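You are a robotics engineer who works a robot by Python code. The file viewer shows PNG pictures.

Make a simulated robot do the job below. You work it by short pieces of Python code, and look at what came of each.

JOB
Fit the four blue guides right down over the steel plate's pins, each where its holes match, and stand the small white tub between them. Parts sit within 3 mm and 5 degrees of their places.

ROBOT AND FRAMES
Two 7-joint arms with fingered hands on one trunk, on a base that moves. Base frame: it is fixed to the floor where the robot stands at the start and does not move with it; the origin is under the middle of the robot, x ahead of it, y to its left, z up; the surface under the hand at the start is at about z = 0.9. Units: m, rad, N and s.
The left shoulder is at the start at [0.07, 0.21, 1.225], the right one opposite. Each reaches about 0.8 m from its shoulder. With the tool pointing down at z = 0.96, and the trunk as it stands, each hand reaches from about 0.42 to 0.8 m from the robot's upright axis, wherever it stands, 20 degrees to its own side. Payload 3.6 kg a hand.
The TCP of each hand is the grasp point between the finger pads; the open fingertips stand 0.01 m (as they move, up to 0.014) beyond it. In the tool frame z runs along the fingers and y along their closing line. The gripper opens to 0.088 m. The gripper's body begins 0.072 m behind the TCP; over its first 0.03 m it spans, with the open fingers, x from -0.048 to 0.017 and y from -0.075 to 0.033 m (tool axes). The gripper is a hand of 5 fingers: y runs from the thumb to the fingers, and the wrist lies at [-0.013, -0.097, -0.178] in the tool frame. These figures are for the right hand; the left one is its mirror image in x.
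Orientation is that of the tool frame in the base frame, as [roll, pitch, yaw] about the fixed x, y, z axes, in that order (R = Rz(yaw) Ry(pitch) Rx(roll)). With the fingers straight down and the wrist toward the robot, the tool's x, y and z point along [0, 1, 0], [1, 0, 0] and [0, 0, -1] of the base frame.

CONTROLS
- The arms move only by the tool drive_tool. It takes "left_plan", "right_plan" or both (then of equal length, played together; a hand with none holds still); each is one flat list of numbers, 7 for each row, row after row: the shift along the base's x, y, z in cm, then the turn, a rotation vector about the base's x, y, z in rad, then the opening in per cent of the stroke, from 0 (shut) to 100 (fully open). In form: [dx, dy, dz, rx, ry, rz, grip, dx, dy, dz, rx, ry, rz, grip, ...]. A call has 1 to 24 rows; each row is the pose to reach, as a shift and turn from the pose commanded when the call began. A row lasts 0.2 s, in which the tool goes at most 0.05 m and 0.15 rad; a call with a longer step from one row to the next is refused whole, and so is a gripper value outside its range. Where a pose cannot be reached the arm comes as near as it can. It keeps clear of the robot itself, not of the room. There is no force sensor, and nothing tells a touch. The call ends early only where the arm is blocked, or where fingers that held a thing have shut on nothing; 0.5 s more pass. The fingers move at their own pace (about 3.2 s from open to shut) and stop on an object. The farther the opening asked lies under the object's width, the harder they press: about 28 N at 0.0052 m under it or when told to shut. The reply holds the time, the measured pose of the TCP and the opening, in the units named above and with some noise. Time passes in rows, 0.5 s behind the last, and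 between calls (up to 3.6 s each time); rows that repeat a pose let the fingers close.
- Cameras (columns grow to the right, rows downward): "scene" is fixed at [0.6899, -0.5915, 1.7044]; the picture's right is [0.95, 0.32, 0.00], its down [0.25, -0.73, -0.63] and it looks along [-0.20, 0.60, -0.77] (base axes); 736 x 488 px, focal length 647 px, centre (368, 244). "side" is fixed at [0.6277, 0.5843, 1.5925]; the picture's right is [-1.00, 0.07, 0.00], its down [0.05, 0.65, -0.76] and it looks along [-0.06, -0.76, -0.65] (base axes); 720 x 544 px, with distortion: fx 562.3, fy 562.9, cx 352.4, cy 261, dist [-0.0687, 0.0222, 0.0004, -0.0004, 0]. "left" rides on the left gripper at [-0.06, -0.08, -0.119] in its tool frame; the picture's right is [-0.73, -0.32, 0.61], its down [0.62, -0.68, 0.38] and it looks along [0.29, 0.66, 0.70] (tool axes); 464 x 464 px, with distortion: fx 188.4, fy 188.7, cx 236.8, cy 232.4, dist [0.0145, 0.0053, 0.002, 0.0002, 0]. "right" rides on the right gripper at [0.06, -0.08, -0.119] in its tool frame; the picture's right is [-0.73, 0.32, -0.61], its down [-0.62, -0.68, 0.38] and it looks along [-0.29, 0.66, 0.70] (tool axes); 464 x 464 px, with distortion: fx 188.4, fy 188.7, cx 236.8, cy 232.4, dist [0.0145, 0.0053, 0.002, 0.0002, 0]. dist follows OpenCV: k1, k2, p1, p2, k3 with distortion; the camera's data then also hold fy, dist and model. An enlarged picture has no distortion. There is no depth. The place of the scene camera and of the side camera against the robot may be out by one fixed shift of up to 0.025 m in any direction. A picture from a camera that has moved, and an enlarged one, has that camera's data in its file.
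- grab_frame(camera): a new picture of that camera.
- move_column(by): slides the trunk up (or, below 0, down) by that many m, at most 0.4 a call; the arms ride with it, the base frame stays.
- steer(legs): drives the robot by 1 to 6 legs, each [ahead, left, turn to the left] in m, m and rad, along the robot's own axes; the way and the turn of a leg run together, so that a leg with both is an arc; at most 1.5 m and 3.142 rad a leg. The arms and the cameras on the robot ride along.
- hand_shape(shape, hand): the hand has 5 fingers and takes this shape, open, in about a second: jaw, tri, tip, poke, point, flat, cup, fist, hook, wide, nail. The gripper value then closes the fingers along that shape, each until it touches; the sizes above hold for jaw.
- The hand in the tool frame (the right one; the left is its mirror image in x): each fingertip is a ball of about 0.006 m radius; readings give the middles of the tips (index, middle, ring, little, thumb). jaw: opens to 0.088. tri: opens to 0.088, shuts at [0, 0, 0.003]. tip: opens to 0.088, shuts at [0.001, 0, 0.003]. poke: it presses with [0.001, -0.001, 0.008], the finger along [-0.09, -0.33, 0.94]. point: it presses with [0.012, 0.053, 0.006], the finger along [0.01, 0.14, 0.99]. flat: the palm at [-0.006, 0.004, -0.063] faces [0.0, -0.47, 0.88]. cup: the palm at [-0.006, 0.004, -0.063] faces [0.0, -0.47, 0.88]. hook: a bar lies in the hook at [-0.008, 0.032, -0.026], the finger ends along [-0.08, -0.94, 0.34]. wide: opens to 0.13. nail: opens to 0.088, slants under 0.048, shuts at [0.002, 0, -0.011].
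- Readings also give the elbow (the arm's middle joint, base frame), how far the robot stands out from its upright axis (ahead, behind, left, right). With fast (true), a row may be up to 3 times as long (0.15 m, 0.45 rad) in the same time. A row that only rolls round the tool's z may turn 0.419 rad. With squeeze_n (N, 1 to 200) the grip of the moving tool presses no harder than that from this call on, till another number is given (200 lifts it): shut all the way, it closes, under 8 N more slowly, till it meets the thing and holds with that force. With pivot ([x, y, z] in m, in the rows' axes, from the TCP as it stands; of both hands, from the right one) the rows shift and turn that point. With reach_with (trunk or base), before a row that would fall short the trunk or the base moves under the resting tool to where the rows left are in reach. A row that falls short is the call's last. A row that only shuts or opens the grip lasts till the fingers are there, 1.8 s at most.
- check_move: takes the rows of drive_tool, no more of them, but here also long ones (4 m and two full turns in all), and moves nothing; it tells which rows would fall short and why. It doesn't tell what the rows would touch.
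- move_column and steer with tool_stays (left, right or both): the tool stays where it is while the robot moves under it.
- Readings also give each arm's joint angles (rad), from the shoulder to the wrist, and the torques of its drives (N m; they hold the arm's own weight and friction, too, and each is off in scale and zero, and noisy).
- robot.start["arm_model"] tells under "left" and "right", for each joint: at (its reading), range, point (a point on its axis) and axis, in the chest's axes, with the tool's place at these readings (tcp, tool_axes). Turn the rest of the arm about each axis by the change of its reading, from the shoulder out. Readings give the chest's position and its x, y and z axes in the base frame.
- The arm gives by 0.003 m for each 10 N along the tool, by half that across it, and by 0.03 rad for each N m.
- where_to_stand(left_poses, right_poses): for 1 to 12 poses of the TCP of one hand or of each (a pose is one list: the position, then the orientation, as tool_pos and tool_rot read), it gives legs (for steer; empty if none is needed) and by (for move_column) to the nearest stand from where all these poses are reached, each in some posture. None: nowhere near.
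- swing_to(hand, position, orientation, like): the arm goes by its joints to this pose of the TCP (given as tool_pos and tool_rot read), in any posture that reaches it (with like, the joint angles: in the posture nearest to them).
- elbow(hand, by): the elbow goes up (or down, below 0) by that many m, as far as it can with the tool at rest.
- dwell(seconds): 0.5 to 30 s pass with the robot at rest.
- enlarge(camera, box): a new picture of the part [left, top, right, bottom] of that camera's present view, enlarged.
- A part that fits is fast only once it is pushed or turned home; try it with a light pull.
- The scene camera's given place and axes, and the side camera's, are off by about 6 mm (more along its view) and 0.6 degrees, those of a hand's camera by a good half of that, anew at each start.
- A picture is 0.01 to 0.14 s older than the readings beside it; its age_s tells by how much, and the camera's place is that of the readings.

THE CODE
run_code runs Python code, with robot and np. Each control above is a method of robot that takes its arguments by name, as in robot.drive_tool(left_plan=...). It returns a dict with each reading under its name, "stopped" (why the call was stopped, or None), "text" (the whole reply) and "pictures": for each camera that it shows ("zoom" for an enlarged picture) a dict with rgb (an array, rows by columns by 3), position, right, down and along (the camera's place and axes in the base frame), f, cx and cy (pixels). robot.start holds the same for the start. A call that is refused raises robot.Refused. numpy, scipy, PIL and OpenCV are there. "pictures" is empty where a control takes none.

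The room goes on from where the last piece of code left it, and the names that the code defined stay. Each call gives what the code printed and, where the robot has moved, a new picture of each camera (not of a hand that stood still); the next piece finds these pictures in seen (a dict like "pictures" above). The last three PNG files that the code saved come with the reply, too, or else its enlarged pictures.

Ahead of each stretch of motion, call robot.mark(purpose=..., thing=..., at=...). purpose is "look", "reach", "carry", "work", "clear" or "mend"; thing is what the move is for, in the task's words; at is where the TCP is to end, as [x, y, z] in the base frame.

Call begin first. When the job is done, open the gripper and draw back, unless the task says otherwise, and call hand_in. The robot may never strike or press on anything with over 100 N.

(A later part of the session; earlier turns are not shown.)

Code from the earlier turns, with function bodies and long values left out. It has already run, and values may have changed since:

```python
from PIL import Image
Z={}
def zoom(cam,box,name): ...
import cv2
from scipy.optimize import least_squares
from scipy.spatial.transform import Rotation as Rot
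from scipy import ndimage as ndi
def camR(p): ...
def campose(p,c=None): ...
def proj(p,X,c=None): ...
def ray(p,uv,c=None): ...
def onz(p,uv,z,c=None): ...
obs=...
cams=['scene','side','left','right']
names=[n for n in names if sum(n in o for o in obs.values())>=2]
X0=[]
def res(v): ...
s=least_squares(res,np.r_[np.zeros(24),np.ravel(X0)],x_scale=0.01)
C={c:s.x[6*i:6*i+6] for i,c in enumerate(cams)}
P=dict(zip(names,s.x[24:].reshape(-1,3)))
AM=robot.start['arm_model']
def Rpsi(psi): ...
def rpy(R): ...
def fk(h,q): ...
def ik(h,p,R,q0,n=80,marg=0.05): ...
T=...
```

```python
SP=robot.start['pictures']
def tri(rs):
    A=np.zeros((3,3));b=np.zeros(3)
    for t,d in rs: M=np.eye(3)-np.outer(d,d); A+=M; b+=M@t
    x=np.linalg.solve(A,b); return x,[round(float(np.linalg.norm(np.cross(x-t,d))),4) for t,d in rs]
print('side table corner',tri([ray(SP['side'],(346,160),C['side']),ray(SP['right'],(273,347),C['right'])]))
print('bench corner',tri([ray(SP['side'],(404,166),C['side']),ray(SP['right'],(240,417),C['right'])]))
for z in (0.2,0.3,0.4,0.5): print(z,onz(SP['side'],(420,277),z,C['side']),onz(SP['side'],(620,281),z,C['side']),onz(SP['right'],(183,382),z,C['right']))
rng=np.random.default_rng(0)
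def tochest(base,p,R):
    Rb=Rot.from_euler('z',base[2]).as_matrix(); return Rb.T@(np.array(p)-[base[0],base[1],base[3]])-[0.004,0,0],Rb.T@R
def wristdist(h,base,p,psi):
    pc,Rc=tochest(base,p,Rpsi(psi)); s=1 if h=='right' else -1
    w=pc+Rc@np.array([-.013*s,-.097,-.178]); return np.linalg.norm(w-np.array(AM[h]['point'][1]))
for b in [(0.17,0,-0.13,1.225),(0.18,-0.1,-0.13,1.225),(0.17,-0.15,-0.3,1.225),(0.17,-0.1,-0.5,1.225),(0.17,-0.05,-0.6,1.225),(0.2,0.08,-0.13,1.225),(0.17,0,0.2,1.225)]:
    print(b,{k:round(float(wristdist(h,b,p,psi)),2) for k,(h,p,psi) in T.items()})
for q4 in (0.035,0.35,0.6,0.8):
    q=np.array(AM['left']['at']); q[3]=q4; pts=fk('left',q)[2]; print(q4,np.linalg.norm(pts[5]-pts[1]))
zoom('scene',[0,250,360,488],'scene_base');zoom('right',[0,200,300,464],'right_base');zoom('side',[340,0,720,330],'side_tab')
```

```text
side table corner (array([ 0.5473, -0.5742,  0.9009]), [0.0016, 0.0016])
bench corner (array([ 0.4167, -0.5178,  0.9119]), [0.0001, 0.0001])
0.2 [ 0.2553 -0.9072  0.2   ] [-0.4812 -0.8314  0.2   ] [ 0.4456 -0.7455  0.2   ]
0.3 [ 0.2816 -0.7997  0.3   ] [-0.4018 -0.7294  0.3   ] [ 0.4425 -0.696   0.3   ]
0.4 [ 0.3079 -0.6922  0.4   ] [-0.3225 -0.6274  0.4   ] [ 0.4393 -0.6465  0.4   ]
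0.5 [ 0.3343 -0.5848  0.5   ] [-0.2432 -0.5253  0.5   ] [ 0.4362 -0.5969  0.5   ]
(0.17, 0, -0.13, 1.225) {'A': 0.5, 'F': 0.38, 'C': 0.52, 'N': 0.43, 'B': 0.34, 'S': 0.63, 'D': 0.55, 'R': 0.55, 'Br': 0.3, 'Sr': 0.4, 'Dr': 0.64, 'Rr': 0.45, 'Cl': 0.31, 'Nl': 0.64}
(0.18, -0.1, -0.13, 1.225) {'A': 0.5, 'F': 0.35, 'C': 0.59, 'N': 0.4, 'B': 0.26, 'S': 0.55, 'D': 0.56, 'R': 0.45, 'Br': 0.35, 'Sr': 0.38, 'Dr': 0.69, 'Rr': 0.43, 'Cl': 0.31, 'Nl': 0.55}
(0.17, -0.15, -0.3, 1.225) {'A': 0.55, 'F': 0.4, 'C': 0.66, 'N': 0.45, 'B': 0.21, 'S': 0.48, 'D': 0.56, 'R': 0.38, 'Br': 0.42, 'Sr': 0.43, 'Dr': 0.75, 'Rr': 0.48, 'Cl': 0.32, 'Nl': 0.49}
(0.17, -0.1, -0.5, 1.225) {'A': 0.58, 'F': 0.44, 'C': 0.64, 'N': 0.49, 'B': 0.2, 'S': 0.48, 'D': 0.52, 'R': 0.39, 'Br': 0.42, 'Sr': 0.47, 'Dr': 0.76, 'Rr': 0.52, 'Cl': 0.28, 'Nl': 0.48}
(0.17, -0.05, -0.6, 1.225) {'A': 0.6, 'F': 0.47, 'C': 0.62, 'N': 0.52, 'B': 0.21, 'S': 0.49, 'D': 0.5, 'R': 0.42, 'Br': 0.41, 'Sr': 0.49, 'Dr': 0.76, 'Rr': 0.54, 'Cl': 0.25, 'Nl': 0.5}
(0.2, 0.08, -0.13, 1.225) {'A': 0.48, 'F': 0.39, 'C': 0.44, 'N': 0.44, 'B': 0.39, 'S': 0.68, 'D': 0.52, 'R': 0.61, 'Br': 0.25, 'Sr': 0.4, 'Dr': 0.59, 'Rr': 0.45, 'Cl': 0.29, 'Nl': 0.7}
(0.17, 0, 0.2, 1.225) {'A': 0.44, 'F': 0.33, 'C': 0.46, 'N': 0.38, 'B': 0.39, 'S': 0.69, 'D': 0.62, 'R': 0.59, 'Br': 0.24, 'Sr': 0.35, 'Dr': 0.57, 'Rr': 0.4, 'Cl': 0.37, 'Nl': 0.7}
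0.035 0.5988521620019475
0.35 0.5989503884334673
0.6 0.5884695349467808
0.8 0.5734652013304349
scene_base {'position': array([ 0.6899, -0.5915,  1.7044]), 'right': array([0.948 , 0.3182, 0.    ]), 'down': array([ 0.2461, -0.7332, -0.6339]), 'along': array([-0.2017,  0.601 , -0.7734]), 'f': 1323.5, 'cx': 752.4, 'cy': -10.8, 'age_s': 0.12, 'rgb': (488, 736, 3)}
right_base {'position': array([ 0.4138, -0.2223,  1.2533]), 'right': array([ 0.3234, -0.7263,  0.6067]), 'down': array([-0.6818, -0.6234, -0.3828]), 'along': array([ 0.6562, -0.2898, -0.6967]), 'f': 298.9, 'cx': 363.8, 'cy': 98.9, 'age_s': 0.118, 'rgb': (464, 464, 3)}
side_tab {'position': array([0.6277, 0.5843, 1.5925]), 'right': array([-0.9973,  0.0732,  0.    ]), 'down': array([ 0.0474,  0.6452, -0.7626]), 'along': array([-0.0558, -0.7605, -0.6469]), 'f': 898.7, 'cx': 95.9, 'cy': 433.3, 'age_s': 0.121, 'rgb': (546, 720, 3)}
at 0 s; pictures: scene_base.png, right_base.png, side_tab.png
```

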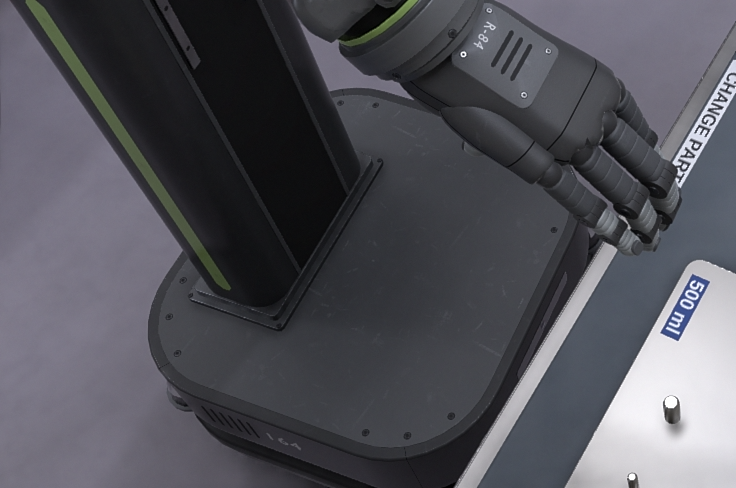

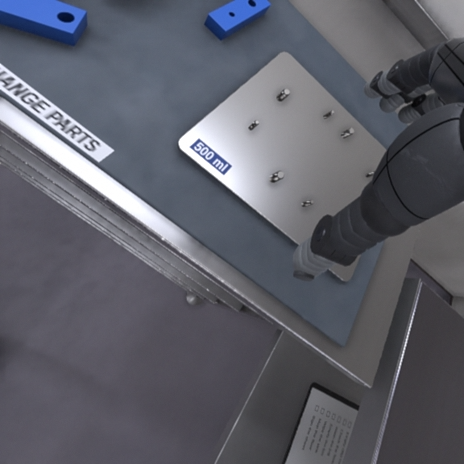

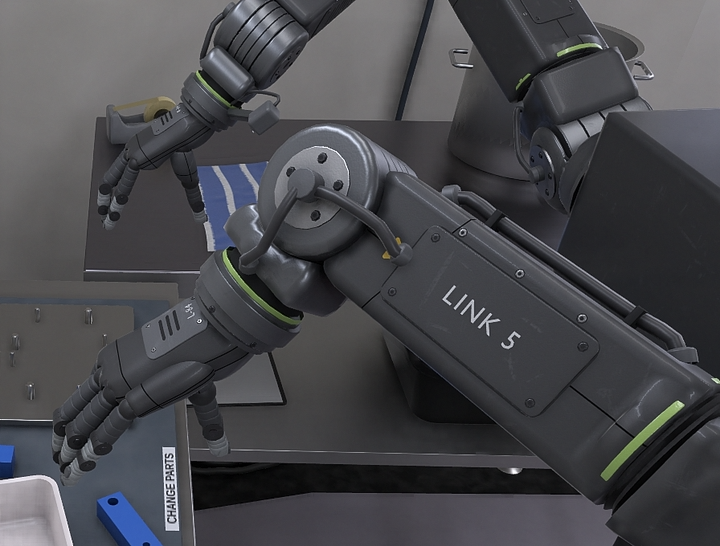

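```python
for z in (0.2,0.25,0.3):
    print(z,[onz(Z['scene_base'],uv,z,C['scene']) for uv in [(490,400),(575,240),(360,447),(190,392),(155,310),(400,98)]])
q0={h:np.array(AM[h]['at']) for h in AM}
def bestik(h,base,p,psi,qs):
    pc,Rc=tochest(base,p,Rpsi(psi)); rg=np.array(AM[h]['range']); mid=rg.mean(1); hw=(rg[:,1]-rg[:,0])/2
    q=np.array(qs)
    for k in range(6):
        u=(q-mid)/hw; q=q-0.25*u**5*hw*0.3
        q,e=ik(h,pc,Rc,q,n=25)
    return q,e
def pathik(h,base,wps,qs,n=6):
    out=[];q=qs
    for (p0,a0),(p1,a1) in zip(wps[:-1],wps[1:]):
        em=0
        for s in np.linspace(0,1,n+1)[1:]:
            q,e=bestik(h,base,np.array(p0)*(1-s)+np.array(p1)*s,a0*(1-s)+a1*s,q); em=max(em,e)
        out.append((q.copy(),em))
    return out
def seq(h,base,keys):
    q=q0[h]; t=fk(h,q)[0]; cur=(Rot.from_euler('z',base[2]).apply(t)+[base[0],base[1],base[3]],np.degrees(base[2]))
    for k in keys:
        _,p,psi=T[k]; up=np.array(p)+[0,0,.08]
        o=pathik(h,base,[cur,(up,psi),(p,psi),(up,psi)],q,n=4); q=o[-1][0]; cur=(up,psi)
        el=Rot.from_euler('z',base[2]).apply(fk(h,o[1][0])[2][3])+[base[0],base[1],base[3]]
        print(' ',k,o[1][0].round(2),'err',round(max(x[1] for x in o),4),'elbow',el.round(2))
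T['T']=('right',[.652,.005,.955],7);T['Tp']=('right',[.596,-.334,.96],-6)
for base in [(0.17,-0.04,-0.127,1.225),(0.17,-0.04,-0.127,1.28),(0.165,-0.09,-0.15,1.225)]:
    print(base); seq('right',base,['A','F','Br','Sr','C','N','T','Tp']); seq('left',base,['D','R','B','S'])
```

```text
0.2 [array([ 0.1975, -0.1013,  0.2   ]), array([0.2065, 0.1219, 0.2   ]), array([ 0.0823, -0.199 ,  0.2   ]), array([-0.1383, -0.2061,  0.2   ]), array([-0.2387, -0.1311,  0.2   ]), array([-0.1082,  0.2442,  0.2   ])]
0.25 [array([ 0.214 , -0.1173,  0.25  ]), array([0.2227, 0.0984, 0.25  ]), array([ 0.1026, -0.2117,  0.25  ]), array([-0.1105, -0.2185,  0.25  ]), array([-0.2076, -0.1461,  0.25  ]), array([-0.0814,  0.2166,  0.25  ])]
0.3 [array([ 0.2305, -0.1333,  0.3   ]), array([0.2389, 0.0749, 0.3   ]), array([ 0.123 , -0.2244,  0.3   ]), array([-0.0827, -0.231 ,  0.3   ]), array([-0.1764, -0.1611,  0.3   ]), array([-0.0547,  0.189 ,  0.3   ])]
(0.17, -0.04, -0.127, 1.225)
  A [-1.1   2.52  0.68  1.83  2.68 -0.4  -1.3 ] err 0.1004 elbow [ 0.43 -0.45  1.32]
  F [-1.06  2.38  0.48  2.01  0.66 -0.65  1.77] err 0.0117 elbow [ 0.4  -0.48  1.32]
  Br [-1.1   2.52  0.81  2.46  0.61 -0.74  1.73] err 0.1264 elbow [ 0.43 -0.45  1.33]
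  Sr [-1.1   2.52  0.52  1.91  1.41 -1.33  2.73] err 0.0494 elbow [ 0.43 -0.45  1.32]
  C [-1.1   2.52  1.27  2.46  0.97 -1.36  2.03] err 0.3705 elbow [ 0.43 -0.44  1.34]
  N [-1.1   2.46  0.52  1.82  2.81 -0.51 -1.56] err 0.1869 elbow [ 0.42 -0.47  1.32]
  T [-1.1   2.52  0.95  2.26  0.86 -0.78  1.71] err 0.1748 elbow [ 0.43 -0.45  1.33]
  Tp [-0.92  2.24  0.43  2.26  0.63 -0.78  1.75] err 0.0783 elbow [ 0.35 -0.51  1.33]
  D [ 1.22  0.77 -1.33  0.99  2.01 -1.32 -1.47] err 0.0003 elbow [0.51 0.32 1.15]
  R [ 1.54 -0.35 -1.92  1.44  0.96 -1.36  1.96] err 0.03 elbow [ 0.52 -0.    1.21]
  B [ 1.94  0.01 -2.34  2.26  1.13 -1.36  2.85] err 0.0003 elbow [0.55 0.11 1.32]
  S [ 1.2  -0.35 -1.42  0.86  1.36 -0.9  -0.4 ] err 0.0396 elbow [ 0.5  -0.    1.13]
(0.17, -0.04, -0.127, 1.28)
  A [-1.1   2.52  0.58  1.88  2.81 -0.3  -1.47] err 0.1328 elbow [ 0.43 -0.45  1.38]
  F [-1.1   2.52  0.32  1.97  0.38 -0.55  2.15] err 0.0392 elbow [ 0.42 -0.46  1.37]
  Br [-1.1   2.52  0.68  2.44  0.44 -0.67  1.82] err 0.1574 elbow [ 0.43 -0.45  1.38]
  Sr [-1.1   2.52  0.4   1.94  1.34 -1.16  2.79] err 0.0728 elbow [ 0.43 -0.46  1.37]
  C [-1.1   2.52  0.95  2.25  0.92 -0.62  1.79] err 0.3911 elbow [ 0.43 -0.45  1.38]
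  N [-1.1   2.5   0.44  1.89  2.81 -0.36 -1.58] err 0.2076 elbow [ 0.42 -0.46  1.37]
  T [-1.1   2.52  0.84  2.26  0.75 -0.7   1.78] err 0.2004 elbow [ 0.43 -0.45  1.38]
  Tp [-1.1   2.32  0.41  2.18  0.4  -0.76  1.96] err 0.0981 elbow [ 0.39 -0.5   1.36]
  D [ 1.1   0.69 -1.25  0.85  1.95 -1.3  -1.58] err 0.0003 elbow [0.51 0.3  1.17]
  R [ 1.33 -0.35 -1.93  1.33  0.77 -1.36  1.92] err 0.0301 elbow [ 0.51 -0.    1.2 ]
  B [ 1.78 -0.04 -2.43  2.16  1.01 -1.36  2.91] err 0.001 elbow [0.56 0.09 1.32]
  S [ 1.22 -0.35 -1.71  0.8   1.59 -0.7  -0.43] err 0.0469 elbow [ 0.5  -0.    1.18]
(0.165, -0.09, -0.15, 1.225)
  A [-1.1   2.52  0.75  1.91  2.53 -0.35 -1.12] err 0.138 elbow [ 0.41 -0.51  1.32]
  F [-1.1   2.52  0.57  2.03  0.69 -0.71  1.86] err 0.0509 elbow [ 0.41 -0.51  1.32]
  Br [-1.1   2.52  0.88  2.45  0.66 -0.71  1.69] err 0.1716 elbow [ 0.41 -0.5   1.33]
  Sr [-1.1   2.52  0.62  1.99  1.42 -1.36  2.78] err 0.1158 elbow [ 0.41 -0.51  1.32]
  C [-1.1   2.52  1.32  2.46  0.98 -1.36  2.05] err 0.423 elbow [ 0.41 -0.5   1.34]
  N [-1.1   2.52  0.59  1.89  2.75 -0.42 -1.43] err 0.2398 elbow [ 0.41 -0.51  1.32]
  T [-1.1   2.52  0.99  2.36  0.71 -0.82  1.88] err 0.2255 elbow [ 0.41 -0.5   1.33]
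  Tp [-1.02  2.43  0.57  2.26  0.66 -0.86  1.89] err 0.1266 elbow [ 0.39 -0.53  1.33]
  D [ 1.26  0.84 -1.43  0.88  2.12 -1.36 -1.62] err 0.0003 elbow [0.51 0.28 1.16]
  R [ 1.68 -0.33 -2.02  1.57  1.07 -1.36  2.11] err 0.0001 elbow [ 0.52 -0.06  1.24]
  B [ 1.97  0.17 -2.45  2.39  0.99 -1.36  2.88] err 0.0055 elbow [0.55 0.1  1.32]
  S [ 1.26 -0.27 -1.52  0.94  1.5  -0.89 -0.41] err 0.0001 elbow [ 0.52 -0.04  1.14]
at 0 s; pictures: none, as the robot has not moved
```

```python
qr=None
for sg in ([1,1,1,1,1,1,1],[1,1,-1,1,-1,1,-1],[1,1,-1,1,-1,-1,-1],[1,1,1,1,1,-1,1]):
    q=q0['left']*sg; t,R,pts,ax=fk('right',q); print(sg,t,rpy(R),pts[3])
q0s=dict(q0)
q0['right']=q0['left'].copy()
for base in [(0.17,-0.04,-0.127,1.225),(0.17,-0.04,-0.127,1.28),(0.165,-0.09,-0.15,1.225),(0.17,0.0,-0.127,1.225)]:
    print(base); seq('right',base,['A','F','Br','Sr','C','N','T','Tp'])
```

```text
[1, 1, 1, 1, 1, 1, 1] [ 0.5522 -0.155  -0.0267] [ 3.1379 -0.0001  1.5694] [ 0.2898 -0.402   0.0916]
[1, 1, -1, 1, -1, 1, -1] [ 0.1336 -0.6492 -0.1989] [-2.7699 -0.3905  0.0395] [ 0.2525 -0.4437  0.0763]
[1, 1, -1, 1, -1, -1, -1] [-0.1043 -0.6085  0.1186] [ 1.2903  0.2102 -1.9775] [ 0.2525 -0.4437  0.0763]
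[1, 1, 1, 1, 1, -1, 1] [ 0.3443 -0.0943  0.3044] [ 1.1205  0.2976 -2.6291] [ 0.2898 -0.402   0.0916]
(0.17, -0.04, -0.127, 1.225)
  A [ 1.2   0.51 -1.38  1.37  1.74 -1.05 -0.87] err 0.0003 elbow [ 0.46 -0.41  1.13]
  F [ 1.16  1.08 -1.46  2.01  0.71 -1.08  1.11] err 0.0003 elbow [ 0.33 -0.53  1.16]
  Br [ 1.46  0.3  -1.93  2.2   0.58 -1.28  1.6 ] err 0.0 elbow [ 0.5  -0.36  1.18]
  Sr [ 1.96  0.7  -2.52  1.88  1.35 -1.36  2.69] err 0.051 elbow [ 0.42 -0.47  1.3 ]
  C [ 1.29 -0.35 -1.71  1.23  0.68 -1.36  1.59] err 0.0276 elbow [ 0.49 -0.16  1.14]
  N [ 1.2   0.96 -1.45  1.79  1.84 -1.   -0.95] err 0.0003 elbow [ 0.36 -0.51  1.16]
  T [ 1.58  0.09 -1.88  1.75  0.85 -1.24  1.64] err 0.0001 elbow [ 0.52 -0.3   1.22]
  Tp [ 1.36  1.22 -1.66  2.26  0.71 -1.12  1.24] err 0.0 elbow [ 0.3  -0.55  1.2 ]
(0.17, -0.04, -0.127, 1.28)
  A [ 1.09  0.47 -1.36  1.27  1.69 -1.   -0.96] err 0.0002 elbow [ 0.45 -0.4   1.15]
  F [ 0.94  1.03 -1.35  1.92  0.58 -1.02  1.1 ] err 0.0002 elbow [ 0.33 -0.52  1.18]
  Br [ 1.21  0.33 -1.88  2.1   0.4  -1.29  1.48] err 0.0 elbow [ 0.47 -0.37  1.17]
  Sr [ 1.81  0.67 -2.5   1.82  1.27 -1.36  2.77] err 0.0281 elbow [ 0.44 -0.46  1.32]
  C [ 0.9  -0.35 -1.45  1.1   0.23 -1.36  1.36] err 0.0484 elbow [ 0.45 -0.15  1.11]
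  N [ 1.08  0.92 -1.45  1.7   1.8  -0.94 -1.03] err 0.0003 elbow [ 0.37 -0.5   1.19]
  T [ 1.39  0.09 -1.85  1.68  0.68 -1.25  1.59] err 0.0001 elbow [ 0.51 -0.3   1.22]
  Tp [ 1.15  1.18 -1.62  2.18  0.55 -1.05  1.28] err 0.0003 elbow [ 0.31 -0.54  1.22]
(0.165, -0.09, -0.15, 1.225)
  A [ 1.21  0.35 -1.4   1.29  1.69 -1.03 -0.8 ] err 0.0002 elbow [ 0.47 -0.43  1.13]
  F [ 1.25  0.92 -1.56  2.01  0.68 -1.16  1.24] err 0.0003 elbow [ 0.36 -0.56  1.16]
  Br [ 1.5   0.09 -1.93  2.05  0.65 -1.26  1.65] err 0.0 elbow [ 0.5  -0.35  1.19]
  Sr [ 1.98  0.49 -2.52  1.89  1.48 -1.36  2.8 ] err 0.0278 elbow [ 0.44 -0.48  1.31]
  C [ 1.02 -0.35 -1.48  1.18  0.37 -1.36  1.42] err 0.0892 elbow [ 0.46 -0.21  1.08]
  N [ 1.2   0.82 -1.45  1.78  1.75 -0.99 -0.81] err 0.0002 elbow [ 0.38 -0.54  1.15]
  T [ 1.56 -0.1  -1.86  1.56  0.89 -1.23  1.6 ] err 0.0002 elbow [ 0.51 -0.3   1.22]
  Tp [ 1.44  1.02 -1.75  2.26  0.69 -1.22  1.39] err 0.0 elbow [ 0.34 -0.58  1.2 ]
(0.17, 0.0, -0.127, 1.225)
  A [ 1.19  0.59 -1.37  1.37  1.78 -1.08 -0.95] err 0.0003 elbow [ 0.44 -0.39  1.13]
  F [ 1.11  1.16 -1.4   1.96  0.77 -1.    0.99] err 0.0002 elbow [ 0.31 -0.5   1.16]
  Br [ 1.39  0.47 -1.88  2.28  0.54 -1.28  1.49] err 0.0 elbow [ 0.47 -0.37  1.17]
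  Sr [ 1.96  0.81 -2.52  1.84  1.28 -1.36  2.58] err 0.0542 elbow [ 0.4  -0.45  1.29]
  C [ 1.41 -0.35 -1.83  1.26  0.83 -1.34  1.68] err 0.0001 elbow [ 0.5  -0.12  1.18]
  N [ 1.19  1.03 -1.44  1.74  1.92 -1.04 -1.08] err 0.0003 elbow [ 0.35 -0.48  1.16]
  T [ 1.57  0.22 -1.87  1.85  0.81 -1.24  1.6 ] err 0.0001 elbow [ 0.51 -0.3   1.22]
  Tp [ 1.32  1.32 -1.61  2.21  0.77 -1.02  1.11] err 0.0003 elbow [ 0.27 -0.52  1.2 ]
at 0 s; pictures: none, as the robot has not moved
```

```python
def crop(name,box,s=4,out='c.png'):
    im=Image.fromarray(Z[name]['rgb']).crop(box); return im.resize((im.width*s,im.height*s),Image.BICUBIC)
crop('side_plate',(160,170,310,430),4).save('c1.png')
crop('scene_plate',(300,220,520,360),4).save('c2.png')
for z,g in (('scene_A','A'),('scene_B','B'),('side_B','B')):
    R,t=campose(Z[z],C[z.split('_')[0]]); print(z,((P[g+'b']-t)@R)[2]/Z[z]['f']*1000,'mm/px')
for z,g in (('scene_plate','N'),('side_plate','N'),('side_plate','F')):
    R,t=campose(Z[z],C[z.split('_')[0]]); print(z,((P[g+'b']-t)@R)[2]/Z[z]['f']*1000,'mm/px')
zoom('side',[310,190,450,300],'side_hand');
```

```text
scene_A 0.21123514585189213 mm/px
scene_B 0.23339770249847575 mm/px
side_B 0.228528310400755 mm/px
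scene_plate 0.361140332396267 mm/px
side_plate 0.3458550524660942 mm/px
side_plate 0.37106559766438585 mm/px
side_hand {'position': array([0.6277, 0.5843, 1.5925]), 'right': array([-0.9973,  0.0732,  0.    ]), 'down': array([ 0.0474,  0.6452, -0.7626]), 'along': array([-0.0558, -0.7605, -0.6469]), 'f': 2787.0, 'cx': 222.3, 'cy': 352.8, 'age_s': 0.121, 'rgb': (546, 720, 3)}
at 0 s; pictures: c1.png, c2.png, side_hand.png
```

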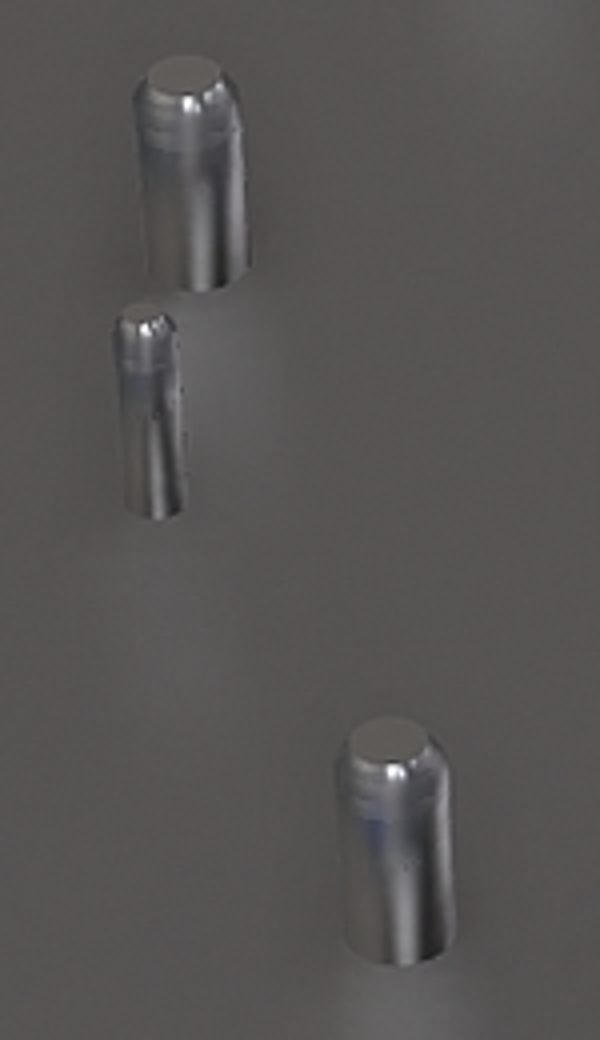

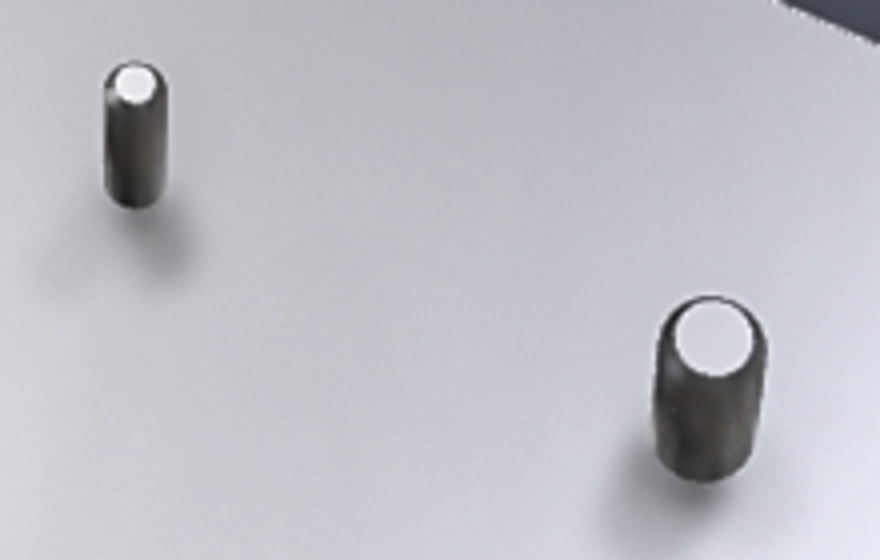

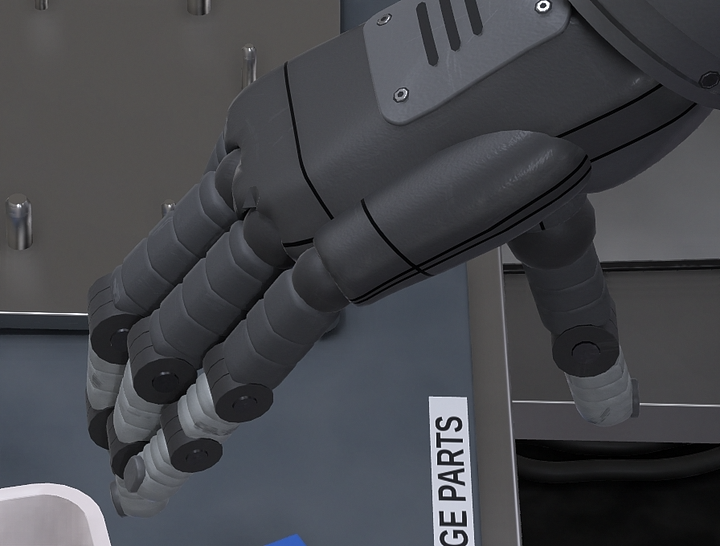

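```python
L,W,H=0.0870,0.0274,0.0237
SPC={'A':.0377,'B':.0674,'C':.0575,'D':.0477}
def guide_edges(g,camloc,dims=None,step=0.003):
    """sample points + tangents in guide frame (origin top centre, x to big hole, z up)"""
    l,w,h=dims or (L,W,H); pts=[];tan=[];kind=[]
    faces={'+x':camloc[0]>l/2,'-x':camloc[0]<-l/2,'+y':camloc[1]>w/2,'-y':camloc[1]<-w/2,'+z':camloc[2]>0,'-z':camloc[2]<-h}
    def seg(a,b,f1,f2):
        if not(faces[f1] or faces[f2]): return
        a=np.array(a,float);b=np.array(b,float);ln=np.linalg.norm((b-a)*[l,w,h]);n=max(3,int(ln/step))
        for s in np.linspace(.002/ln,1-.002/ln,n): pts.append(np.r_[a+(b-a)*s,0,0,0]);tan.append((b-a)/np.linalg.norm(b-a));kind.append(1 if faces[f1] and faces[f2] else 0)
    for s,f in((.5,'+'),(-.5,'-')):
        for z,fz in((0,'+z'),(-1,'-z')):
            seg((-.5,s,z),(.5,s,z),f+'y',fz); seg((s,-.5,z),(s,.5,z),f+'x',fz)
        for s2,f2 in((.5,'+'),(-.5,'-')): seg((s,s2,0),(s,s2,-1),f+'x',f2+'y')
    for sx,r in((.5,.0057),(-.5,.0037)):
        for a in np.linspace(0,2*np.pi,16,endpoint=False):
            pts.append([0,0,0,sx,r*np.cos(a),r*np.sin(a)]);tan.append([-np.sin(a),np.cos(a),0]);kind.append(2)
    return np.array(pts),np.array(tan),np.array(kind)
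def gpts(m,g,dims=None,spc=None):
    X=m[:,:3]*(dims if dims is not None else (L,W,H)); X[:,0]+=m[:,3]*(spc or SPC[g])+m[:,4]; X[:,1]+=m[:,5]; return X
def samp(im,uv):
    return np.stack([ndi.map_coordinates(im[...,k],[uv[...,1]-.5,uv[...,0]-.5],order=1,mode='nearest') for k in range(3)],-1)
def isblue(c): return (c[...,2]>1.75*c[...,0]+4)&(c[...,2]>25)
def find_edges(p,c,g,Rg,tg,rng_mm=1.5):
    R,t=campose(p,c); m,tn,kind=guide_edges(g,Rg.T@(t-tg)); X=gpts(m,g)@Rg.T+tg
    uv=proj(p,X,c); d=proj(p,X+1e-4*tn@Rg.T,c)-uv; d/=np.linalg.norm(d,axis=1)[:,None]; n=np.c_[-d[:,1],d[:,0]]
    if '_s' not in p: p['_s']=cv2.GaussianBlur(p['rgb'].astype(np.float32),(0,0),0.8)
    pxmm=p['f']/((tg-t)@R)[2]/1000; r=max(2.5,rng_mm*pxmm); s=np.arange(-r,r+.01,.25)
    U=uv[:,None]+s[None,:,None]*n[:,None]; a=samp(p['_s'],U+.75*n[:,None]); b=samp(p['_s'],U-.75*n[:,None])
    G=np.linalg.norm(a-b,axis=-1)
    a2=isblue(samp(p['_s'],U+2.5*n[:,None])); b2=isblue(samp(p['_s'],U-2.5*n[:,None]))
    G=G*np.where(kind[:,None]==0,a2^b2,np.where(kind[:,None]==1,a2&b2,a2|b2))
    i=G.argmax(1); gm=G.max(1); hh,ww=p['rgb'].shape[:2]; q=uv+s[i][:,None]*n
    ok=(gm>7)&(i>0)&(i<len(s)-1)&(q[:,0]>3)&(q[:,1]>3)&(q[:,0]<ww-3)&(q[:,1]<hh-3)
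    return dict(m=m[ok],q=q[ok],n=n[ok],pxmm=pxmm,kind=kind[ok])
def eres(p,c,g,Rg,tg,e,dims=None,spc=None):
    return ((proj(p,gpts(e['m'],g,dims,spc)@Rg.T+tg,c)-e['q'])*e['n']).sum(1)
def Rz(deg): return Rot.from_euler('z',deg,degrees=True).as_matrix()
G={}
for g in 'ABCD':
    d=P[g+'++']+P[g+'+-']-P[g+'-+']-P[g+'--']; G[g]=np.r_[(P[g+'b']+P[g+'s'])/2,np.degrees(np.arctan2(d[1],d[0]))]
print(G)
def overlay(p,c,g,Rg,tg,e=None):
    im=p['rgb'].copy(); R,t=campose(p,c); m,tn,kind=guide_edges(g,Rg.T@(t-tg),step=.0015)
    for u in proj(p,gpts(m,g)@Rg.T+tg,c): cv2.circle(im,(int(u[0]),int(u[1])),1,(255,255,0),-1)
    if e is not None:
        for u in e['q']: cv2.circle(im,(int(u[0]),int(u[1])),1,(255,0,0),-1)
    return im
from scipy.interpolate import PchipInterpolator
def pose(h,n=6):
    rs=[robot.grab_frame(camera=h) for _ in range(n)]
    return rs
rs=pose('left',3)
for r in rs: print(r['text'][:300], r['pictures']['left']['position'])
```

```text
{'A': array([ 0.6977, -0.1484,  0.9322, -7.4845]), 'B': array([  0.5389,  -0.0309,   0.9327, -66.3582]), 'C': array([  0.6436,   0.1712,   0.9331, -89.6694]), 'D': array([ 0.7769,  0.161 ,  0.9327, -5.4661])}
taken [0.4787 0.094  1.3143]
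taken [0.4787 0.094  1.3143]
taken [0.4787 0.094  1.3143]
at 0 s; pictures: none, as the robot has not moved
```

```python
def rrect(a,b,r,n=160):
    pts=[];nr=[]
    for k,(sx,sy) in enumerate([(1,1),(-1,1),(-1,-1),(1,-1)]):
        for t in np.linspace(k*np.pi/2,(k+1)*np.pi/2,6): pts.append([sx*(a-r)+r*np.cos(t),sy*(b-r)+r*np.sin(t),0]);nr.append([np.cos(t),np.sin(t),0])
    for s in np.linspace(-.9,.9,10):
        for sg in(1,-1):
            pts.append([sg*a,s*(b-r),0]);nr.append([sg,0,0]);pts.append([s*(a-r),sg*b,0]);nr.append([0,sg,0])
    return np.array(pts),np.array(nr)
def sdf(X,a,b,r):
    q=np.abs(X[:,:2])-[a-r,b-r]; return np.linalg.norm(np.maximum(q,0),axis=1)+np.minimum(q.max(1),0)-r
rim={'side_T':[(215,67),(310,53),(415,38),(481,70),(515,205),(549,340),(505,399),(390,417),(275,435),(204,395),(185,260),(166,120)],
'scene_T':[(285,42),(370,54),(460,67),(505,112),(496,235),(487,360),(435,401),(340,385),(245,368),(196,315),(215,195),(235,72)],
'left_T':[(265,72),(330,96),(400,122),(410,181),(300,268),(195,360),(140,362),(95,325),(47,285),(47,245),(130,165),(215,85)]}
def f(v):
    r=[]
    for z,us in rim.items():
        X=np.array([onz(Z[z],u,v[2],C[z.split('_')[0]]) for u in us]); r.append(sdf((X-v[:3])@Rz(v[3]),v[4],v[5],0.018))
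    return np.concatenate(r)*1000
s=least_squares(f,[.65,0,.97,5,.047,.07]); print(s.x,s.fun.round(1)); TUB=s.x.copy()
for z,us in {'side_T':[(310,517),(390,503),(480,488)],'scene_T':[(255,433),(320,443),(390,453)]}.items():
    print(z,(np.array([onz(Z[z],u,0.911,C[z.split('_')[0]]) for u in us])-TUB[:3])@Rz(TUB[3]))
for xt,yt in [(0,.05),(.023,.062),(.045,.06)]:
    X=G['B'][:3]+Rpsi(23.64)@[xt,yt,0]; print(X,sdf(((X-TUB[:3])@Rz(TUB[3]))[None],TUB[4],TUB[5],.018))
```

```text
[0.65   0.0028 0.9635 7.4723 0.0482 0.0735] [-0.4 -0.1  0.   0.3  0.3  0.3  0.1 -0.2 -0.4 -0.2  0.1  0.2 -0.   0.   0.2 -0.1  0.1  0.4  0.8  0.4 -0.2  0.5  0.8  0.9 -0.3 -0.3  0.   0.  -2.1 -1.1  0.5
  0.2 -0.3 -0.5  0.1 -0. ]
side_T [[ 0.0229  0.0618 -0.0525]
 [-0.0002  0.0616 -0.0525]
 [-0.0264  0.0615 -0.0525]]
scene_T [[-0.0227 -0.0632 -0.0525]
 [-0.     -0.0628 -0.0525]
 [ 0.0242 -0.0621 -0.0525]]
[ 0.5847 -0.0109  0.9327] [0.0184]
[0.5864 0.015  0.9327] [0.0133]
[0.5758 0.0344 0.9327] [0.0213]
at 0 s; pictures: none, as the robot has not moved
```

```python
ST={'last':robot.start}
CMD={h:[np.array(robot.start[h+'_tool_pos']),Rpsi(0),100.] for h in('left','right')}
def rd(h,r=None):
    r=r or ST['last']; return np.array(r[h+'_tool_pos']),Rot.from_euler('xyz',r[h+'_tool_rot']).as_matrix()
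def psi_of(R): return np.degrees(np.arctan2(R[1,1],R[0,1]))
def plan(h,wps,n=None,v=0.04,w=0.13):
    """wps: (pos,R,grip); smooth path, eased in and out"""
    p0,R0,g0=CMD[h]; K=[np.r_[0,0,0,0,0,0,g0]]
    for p,R,g in wps: K.append(np.r_[np.array(p)-p0,Rot.from_matrix(R@R0.T).as_rotvec(),g])
    K=np.array(K,float); cost=lambda D:np.maximum(np.maximum(np.linalg.norm(D[:,:3],axis=1)/v,np.linalg.norm(D[:,3:6],axis=1)/w),1e-6)
    t=np.r_[0,np.cumsum(cost(np.diff(K,axis=0)))]; Q=PchipInterpolator(t,K)(np.linspace(0,t[-1],600)); u=np.r_[0,np.cumsum(cost(np.diff(Q,axis=0)))]
    n=n or int(min(24,np.ceil(u[-1]+(1.4 if u[-1]>1 else 0))))
    sp=np.array([min(1,(i+1)/2.4,(n-i)/2.6) for i in range(n)]); s=np.cumsum(sp)/sp.sum()*u[-1]
    rows=np.array([np.interp(s,u,Q[:,k]) for k in range(7)]).T; rows[:,:3]*=100; rows[:,6]=rows[:,6].clip(0,100); return rows
def show(r,hs=('left','right')):
    print('t',r.get('time'),'stopped',r['stopped'],'base',r.get('robot x, y, heading'),'chest',r.get('chest position'))
    for h in hs:
        p,R=rd(h,r); print(h,p,'psi %.2f'%psi_of(R),'err mm',((p-CMD[h][0])*1000).round(1),'rot err deg',np.degrees(Rot.from_matrix(R@CMD[h][1].T).as_rotvec()).round(2),'w',r[h+'_gripper_width'],'\n  q',r[h+'_joint angles'],'tq',r[h+'_joint torques'],'elbow',r[h+'_elbow'])
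def drive(rows,**kw):
    r=robot.drive_tool(**{h+'_plan':[float(x) for x in a.ravel()] for h,a in rows.items()},**kw); ST['last']=r
    for h,a in rows.items():
        if r['stopped']: CMD[h]=[*rd(h,r),a[-1,6]]
        else: CMD[h]=[CMD[h][0]+a[-1,:3]/100,Rot.from_rotvec(a[-1,3:6]).as_matrix()@CMD[h][1],a[-1,6]]
    show(r,rows.keys())
    ex=[l for l in r['text'].split('\n') if not l.startswith(('left_','right_','time','trunk travel','robot x','stands out','chest '))]
    if ex: print(ex)
    return r
def check(rows): print(robot.check_move(**{h+'_plan':[float(x) for x in a.ravel()] for h,a in rows.items()})['text'])
pB=np.r_[G['B'][:2],0.985]
rl=plan('left',[(pB+[0.002,0.02,0.06],Rpsi(21),65),(pB,Rpsi(23.64),56)])
rr=plan('right',[([0.35,-0.47,1.14],Rpsi(0),100)],n=len(rl))
print(rl); check({'left':rl,'right':rr})
check({'left':plan('left',[(pB+[0.002,0.02,0.06],Rpsi(21),65),(pB,Rpsi(23.64),56),(pB-[0,0,.06],Rpsi(23.64),56)])})
```

```text
[[ -0.162   -1.4989  -0.6654   0.       0.       0.0327  97.6385]
 [ -0.4752  -4.3998  -2.1959   0.       0.       0.096   92.8373]
 [ -0.8275  -7.6731  -4.3841   0.       0.       0.1676  86.9461]
 [ -1.1479 -10.666   -6.9462   0.       0.       0.2333  80.9234]
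 [ -1.4297 -13.3216  -9.8602   0.       0.       0.292   74.7765]
 [ -1.6661 -15.584  -13.0924   0.       0.       0.3426  68.5052]
 [ -1.8471 -17.3594 -16.6161   0.       0.       0.3829  62.2714]
 [ -1.9397 -18.2835 -19.5118   0.       0.       0.4042  58.0437]
 [ -1.9743 -18.6406 -20.99     0.       0.       0.4126  56.    ]]
every row is in reach
left fingertips at the last pose, as now bent (base frame): [[0.584, -0.016, 0.984], [0.58, -0.003, 0.983], [0.574, 0.01, 0.986], [0.567, 0.021, 1.002], [0.492, -0.051, 0.985]]
right fingertips at the last pose, as now bent (base frame): [[0.399, -0.465, 1.138], [0.4, -0.479, 1.137], [0.4, -0.493, 1.14], [0.398, -0.506, 1.156], [0.3, -0.47, 1.139]]
every row is in reach
left fingertips at the last pose, as now bent (base frame): [[0.584, -0.016, 0.924], [0.58, -0.003, 0.923], [0.574, 0.01, 0.926], [0.567, 0.021, 0.942], [0.492, -0.051, 0.925]]
at 0 s; pictures: scene, side
```

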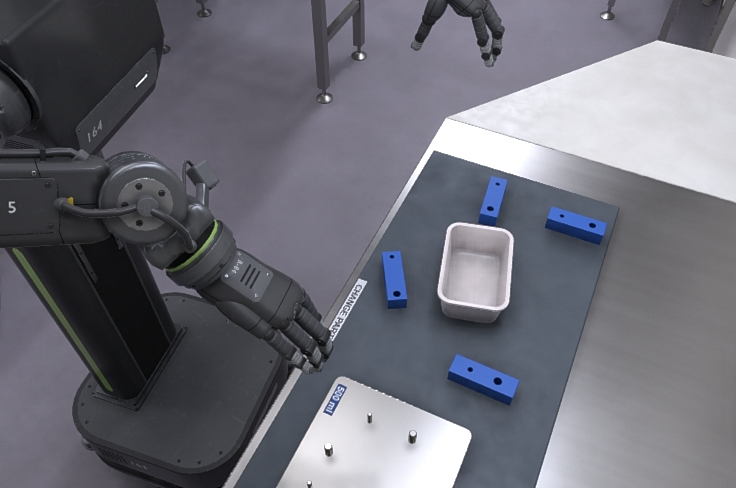

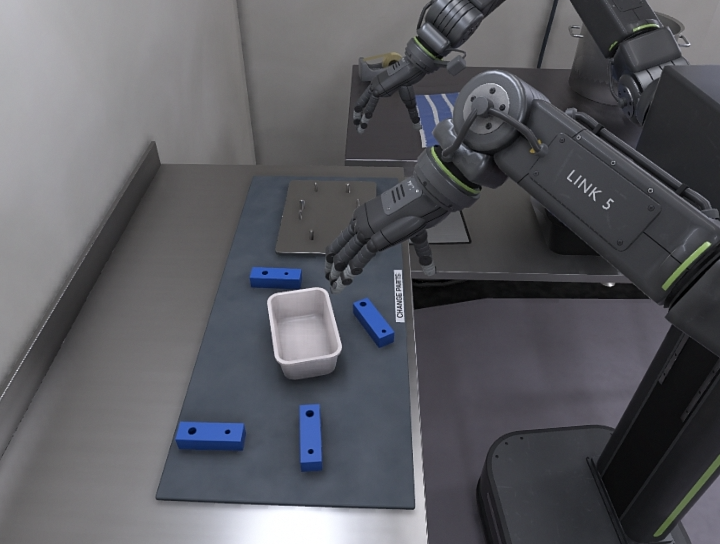

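```python
robot.mark(purpose='reach',thing='blue guide with the widest hole spacing',at=[0.539,-0.031,0.927])
r=robot.hand_shape(shape='tri',hand='left'); print(r['left_fingertips'],r['left_tool_pos'],r['left_tool_rot'],r['right_tool_pos'],r['right_tool_rot'])
r=drive({'left':rl,'right':rr}); print(r['left_fingertips']); print({k:v for k,v in r['pictures'].get('left',{}).items() if k!='rgb'})
```

```text
[[-0.0072, 0.049, 0.0022], [0.0065, 0.0499, 0.003], [0.0211, -0.0062, -0.0438], [0.031, -0.0082, -0.0475], [0.0, -0.0504, 0.0015]] [0.5586, 0.1557, 1.1953] [-3.139, 0.0, 1.572] [0.493, -0.2816, 1.1365] [-3.141, 0.001, 1.569]
t 4.1 stopped None base [-0.0018, -0.0001, 0.004] chest [0.002, -0.0024, 1.2253]
left [ 0.5393 -0.0308  0.9854] psi 23.62 err mm [0.4 0.1 0.4] rot err deg [ 0.05  0.18 -0.02] w 0.0493 
  q [1.909, -0.003, -2.169, 1.583, 1.293, -1.237, 2.08] tq [15.73, 1.2, 4.21, -2.06, -0.38, -0.33, -0.02] elbow [0.3641, 0.1845, 1.3094]
right [ 0.3507 -0.4685  1.1416] psi -0.10 err mm [0.7 1.5 1.6] rot err deg [ 0.06  0.03 -0.1 ] w 0.088 
  q [0.878, 2.187, -0.86, 2.143, 1.887, -0.815, 0.103] tq [0.97, 4.86, 5.95, -1.56, 0.08, 0.52, -0.01] elbow [-0.0385, -0.4742, 1.3402]
["left joints allow a turn about the tool's z of: [1.222, -0.698]", "right joints allow a turn about the tool's z of: [2.094, -1.047]"]
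[[-0.0066, 0.031, 0.0045], [0.008, 0.0311, 0.0032], [0.0206, -0.0059, -0.0466], [0.0308, -0.0072, -0.0522], [-0.0004, -0.0308, 0.0032]]
{}
at 4 s; pictures: scene, right, left, side
```

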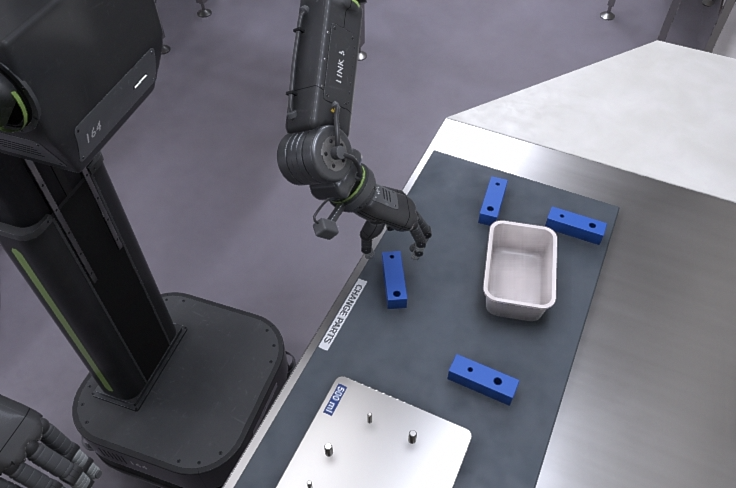

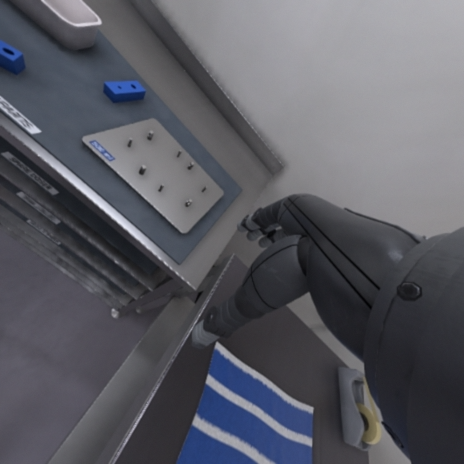

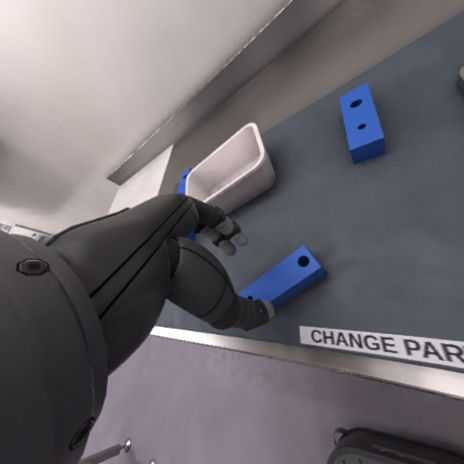

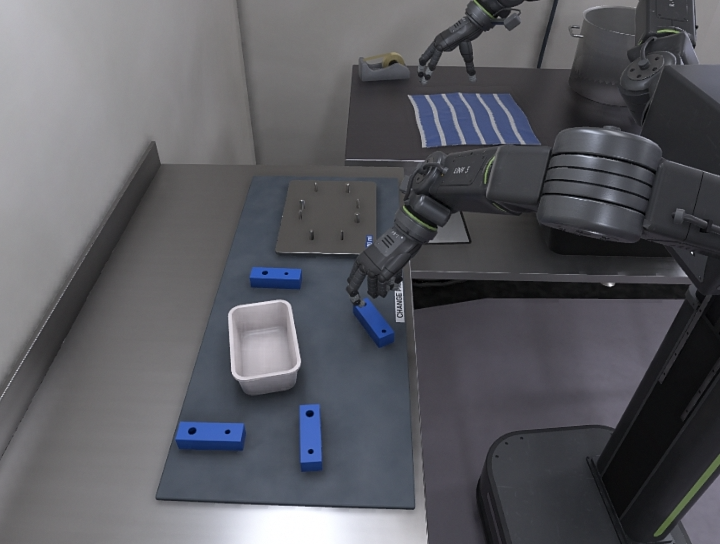

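```python
RD={}
def zoom(cam,box,name,save=True):
    r=robot.enlarge(camera=cam,box=[int(b) for b in box]); p=r['pictures']['zoom']; Z[name]=p; RD[name]=ST['last']
    if save: Image.fromarray(p['rgb']).save(name+'.png')
    return p
def zoomat(cam,X,name,pad=8,save=True):
    p=robot.grab_frame(camera=cam)['pictures'][cam]; uv=proj(p,np.array(X),C[cam]); hh,ww=p['rgb'].shape[:2]
    lo=uv.min(0)-pad; hi=uv.max(0)+pad; c=(lo+hi)/2; half=np.maximum((hi-lo)/2,[ww/12,hh/12]); half=np.minimum(half,[ww/2,hh/2]); c=np.clip(c,half,[ww,hh]-half)
    return zoom(cam,np.r_[c-half,c+half],name,save)
def gcorners(Rg,tg): return np.array([[a*L/2,b*W/2,c] for a in(1,-1) for b in(1,-1) for c in(0,-H)])@Rg.T+tg
zoomat('left',gcorners(Rz(G['A'][3]),G['A'][:3]),'left_A1',save=False)
zoomat('right',gcorners(Rz(G['A'][3]),G['A'][:3]),'right_A1',save=False)
zoomat('left',gcorners(Rz(G['B'][3]),G['B'][:3]),'left_B1',pad=25)
zoom('side',[268,172,388,262],'side_plate1')
zoom('right',[118,120,218,220],'right_plate1');
```

```text
at 4 s; pictures: left_B1.png, side_plate1.png, right_plate1.png
```

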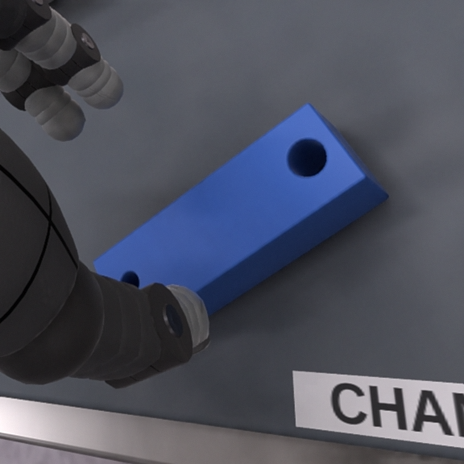

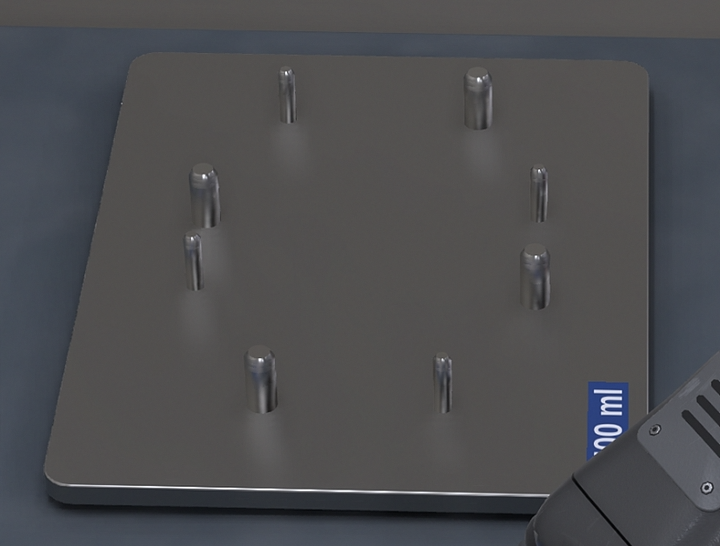

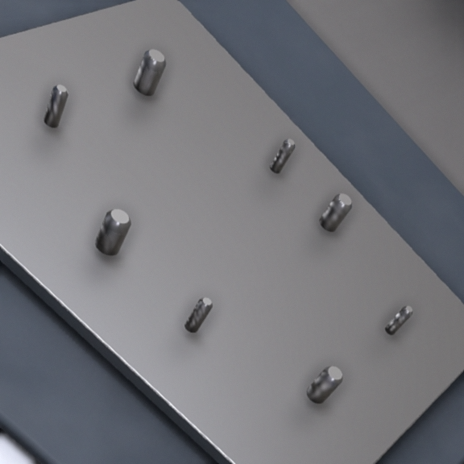

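```python
PINS=['Nb','Ns','Fb','Fs','Sb','Ss','Rb','Rs']
for k in ('Ss','Sb'): P[k]=onz(Z['side_plate'],obs['side_plate'][k],0.9395,C['side'])
def pinfind(z,k,guess=None,rng=2.5):
    p=Z[z]; c=C[z.split('_')[0]]; r=.0035 if k[1]=='b' else .0018
    a=np.linspace(0,2*np.pi,32,endpoint=False); u0=proj(p,P[k],c)[0]; E=proj(p,P[k]+r*np.c_[np.cos(a),np.sin(a),0*a],c)-u0
    d=np.roll(E,-1,0)-np.roll(E,1,0); n=np.c_[d[:,1],-d[:,0]]; n/=np.linalg.norm(n,axis=1)[:,None]; n*=np.sign((n*E).sum())
    if guess is not None: u0=np.array(guess,float)
    im=p['rgb'].astype(np.float32); s=np.arange(-rng,rng+.01,.2); O=np.stack(np.meshgrid(s,s),-1).reshape(-1,1,2)+u0
    inn=samp(im,O+E-.9*n).mean(-1); out=samp(im,O+E+.9*n).mean(-1); mid=samp(im,O+.4*E).mean(-1); m=mid.mean(1,keepdims=True)
    sc=np.sqrt(np.abs(out-m)).mean(1)-1.3*np.sqrt(np.abs(inn-m)).mean(1)-.5*np.sqrt(np.abs(mid-m)).mean(1)
    return O[sc.argmax(),0],E
def tile(z,u,E,half=14,s=5):
    x0,y0=int(u[0])-half,int(u[1])-half; im=np.array(crop(z,(x0,y0,x0+2*half,y0+2*half),s))
    for e in (E[::2]+u-[x0,y0])*s: im[int(np.clip(e[1],0,2*half*s-1)),int(np.clip(e[0],0,2*half*s-1))]=(255,0,0)
    return im
PO={}
def addpins(gs,rng=2.5,half=14,s=5):
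    rows=[]
    for z,o in gs.items():
        PO[z]={};ts=[]
        for k in PINS:
            if k in o: u,E=pinfind(z,k,o[k],rng); PO[z][k]=u; ts.append(tile(z,u,E,half,s))
            else: ts.append(np.zeros((2*half*s,2*half*s,3),np.uint8))
        rows.append(np.hstack(ts))
    Image.fromarray(np.vstack(rows)).save('tiles.png')
gs={z:dict(obs[z]) for z in('side_plate','right_plate','scene_plate')}; del gs['side_plate']
gs['side_plate1']={'Nb':(259.5,351),'Ns':(442.5,355),'Fs':(192,236),'Fb':(203,168),'Ss':(286,69),'Sb':(477.5,72),'Rs':(539,167),'Rb':(535,249)}
gs['right_plate1']={'Nb':(156,56),'Ns':(61,89),'Fs':(290,142),'Fb':(344,200),'Ss':(407,309),'Sb':(335,373),'Rs':(207,301),'Rb':(121,216)}
addpins(gs)
```

```text
at 4 s; pictures: tiles.png
```

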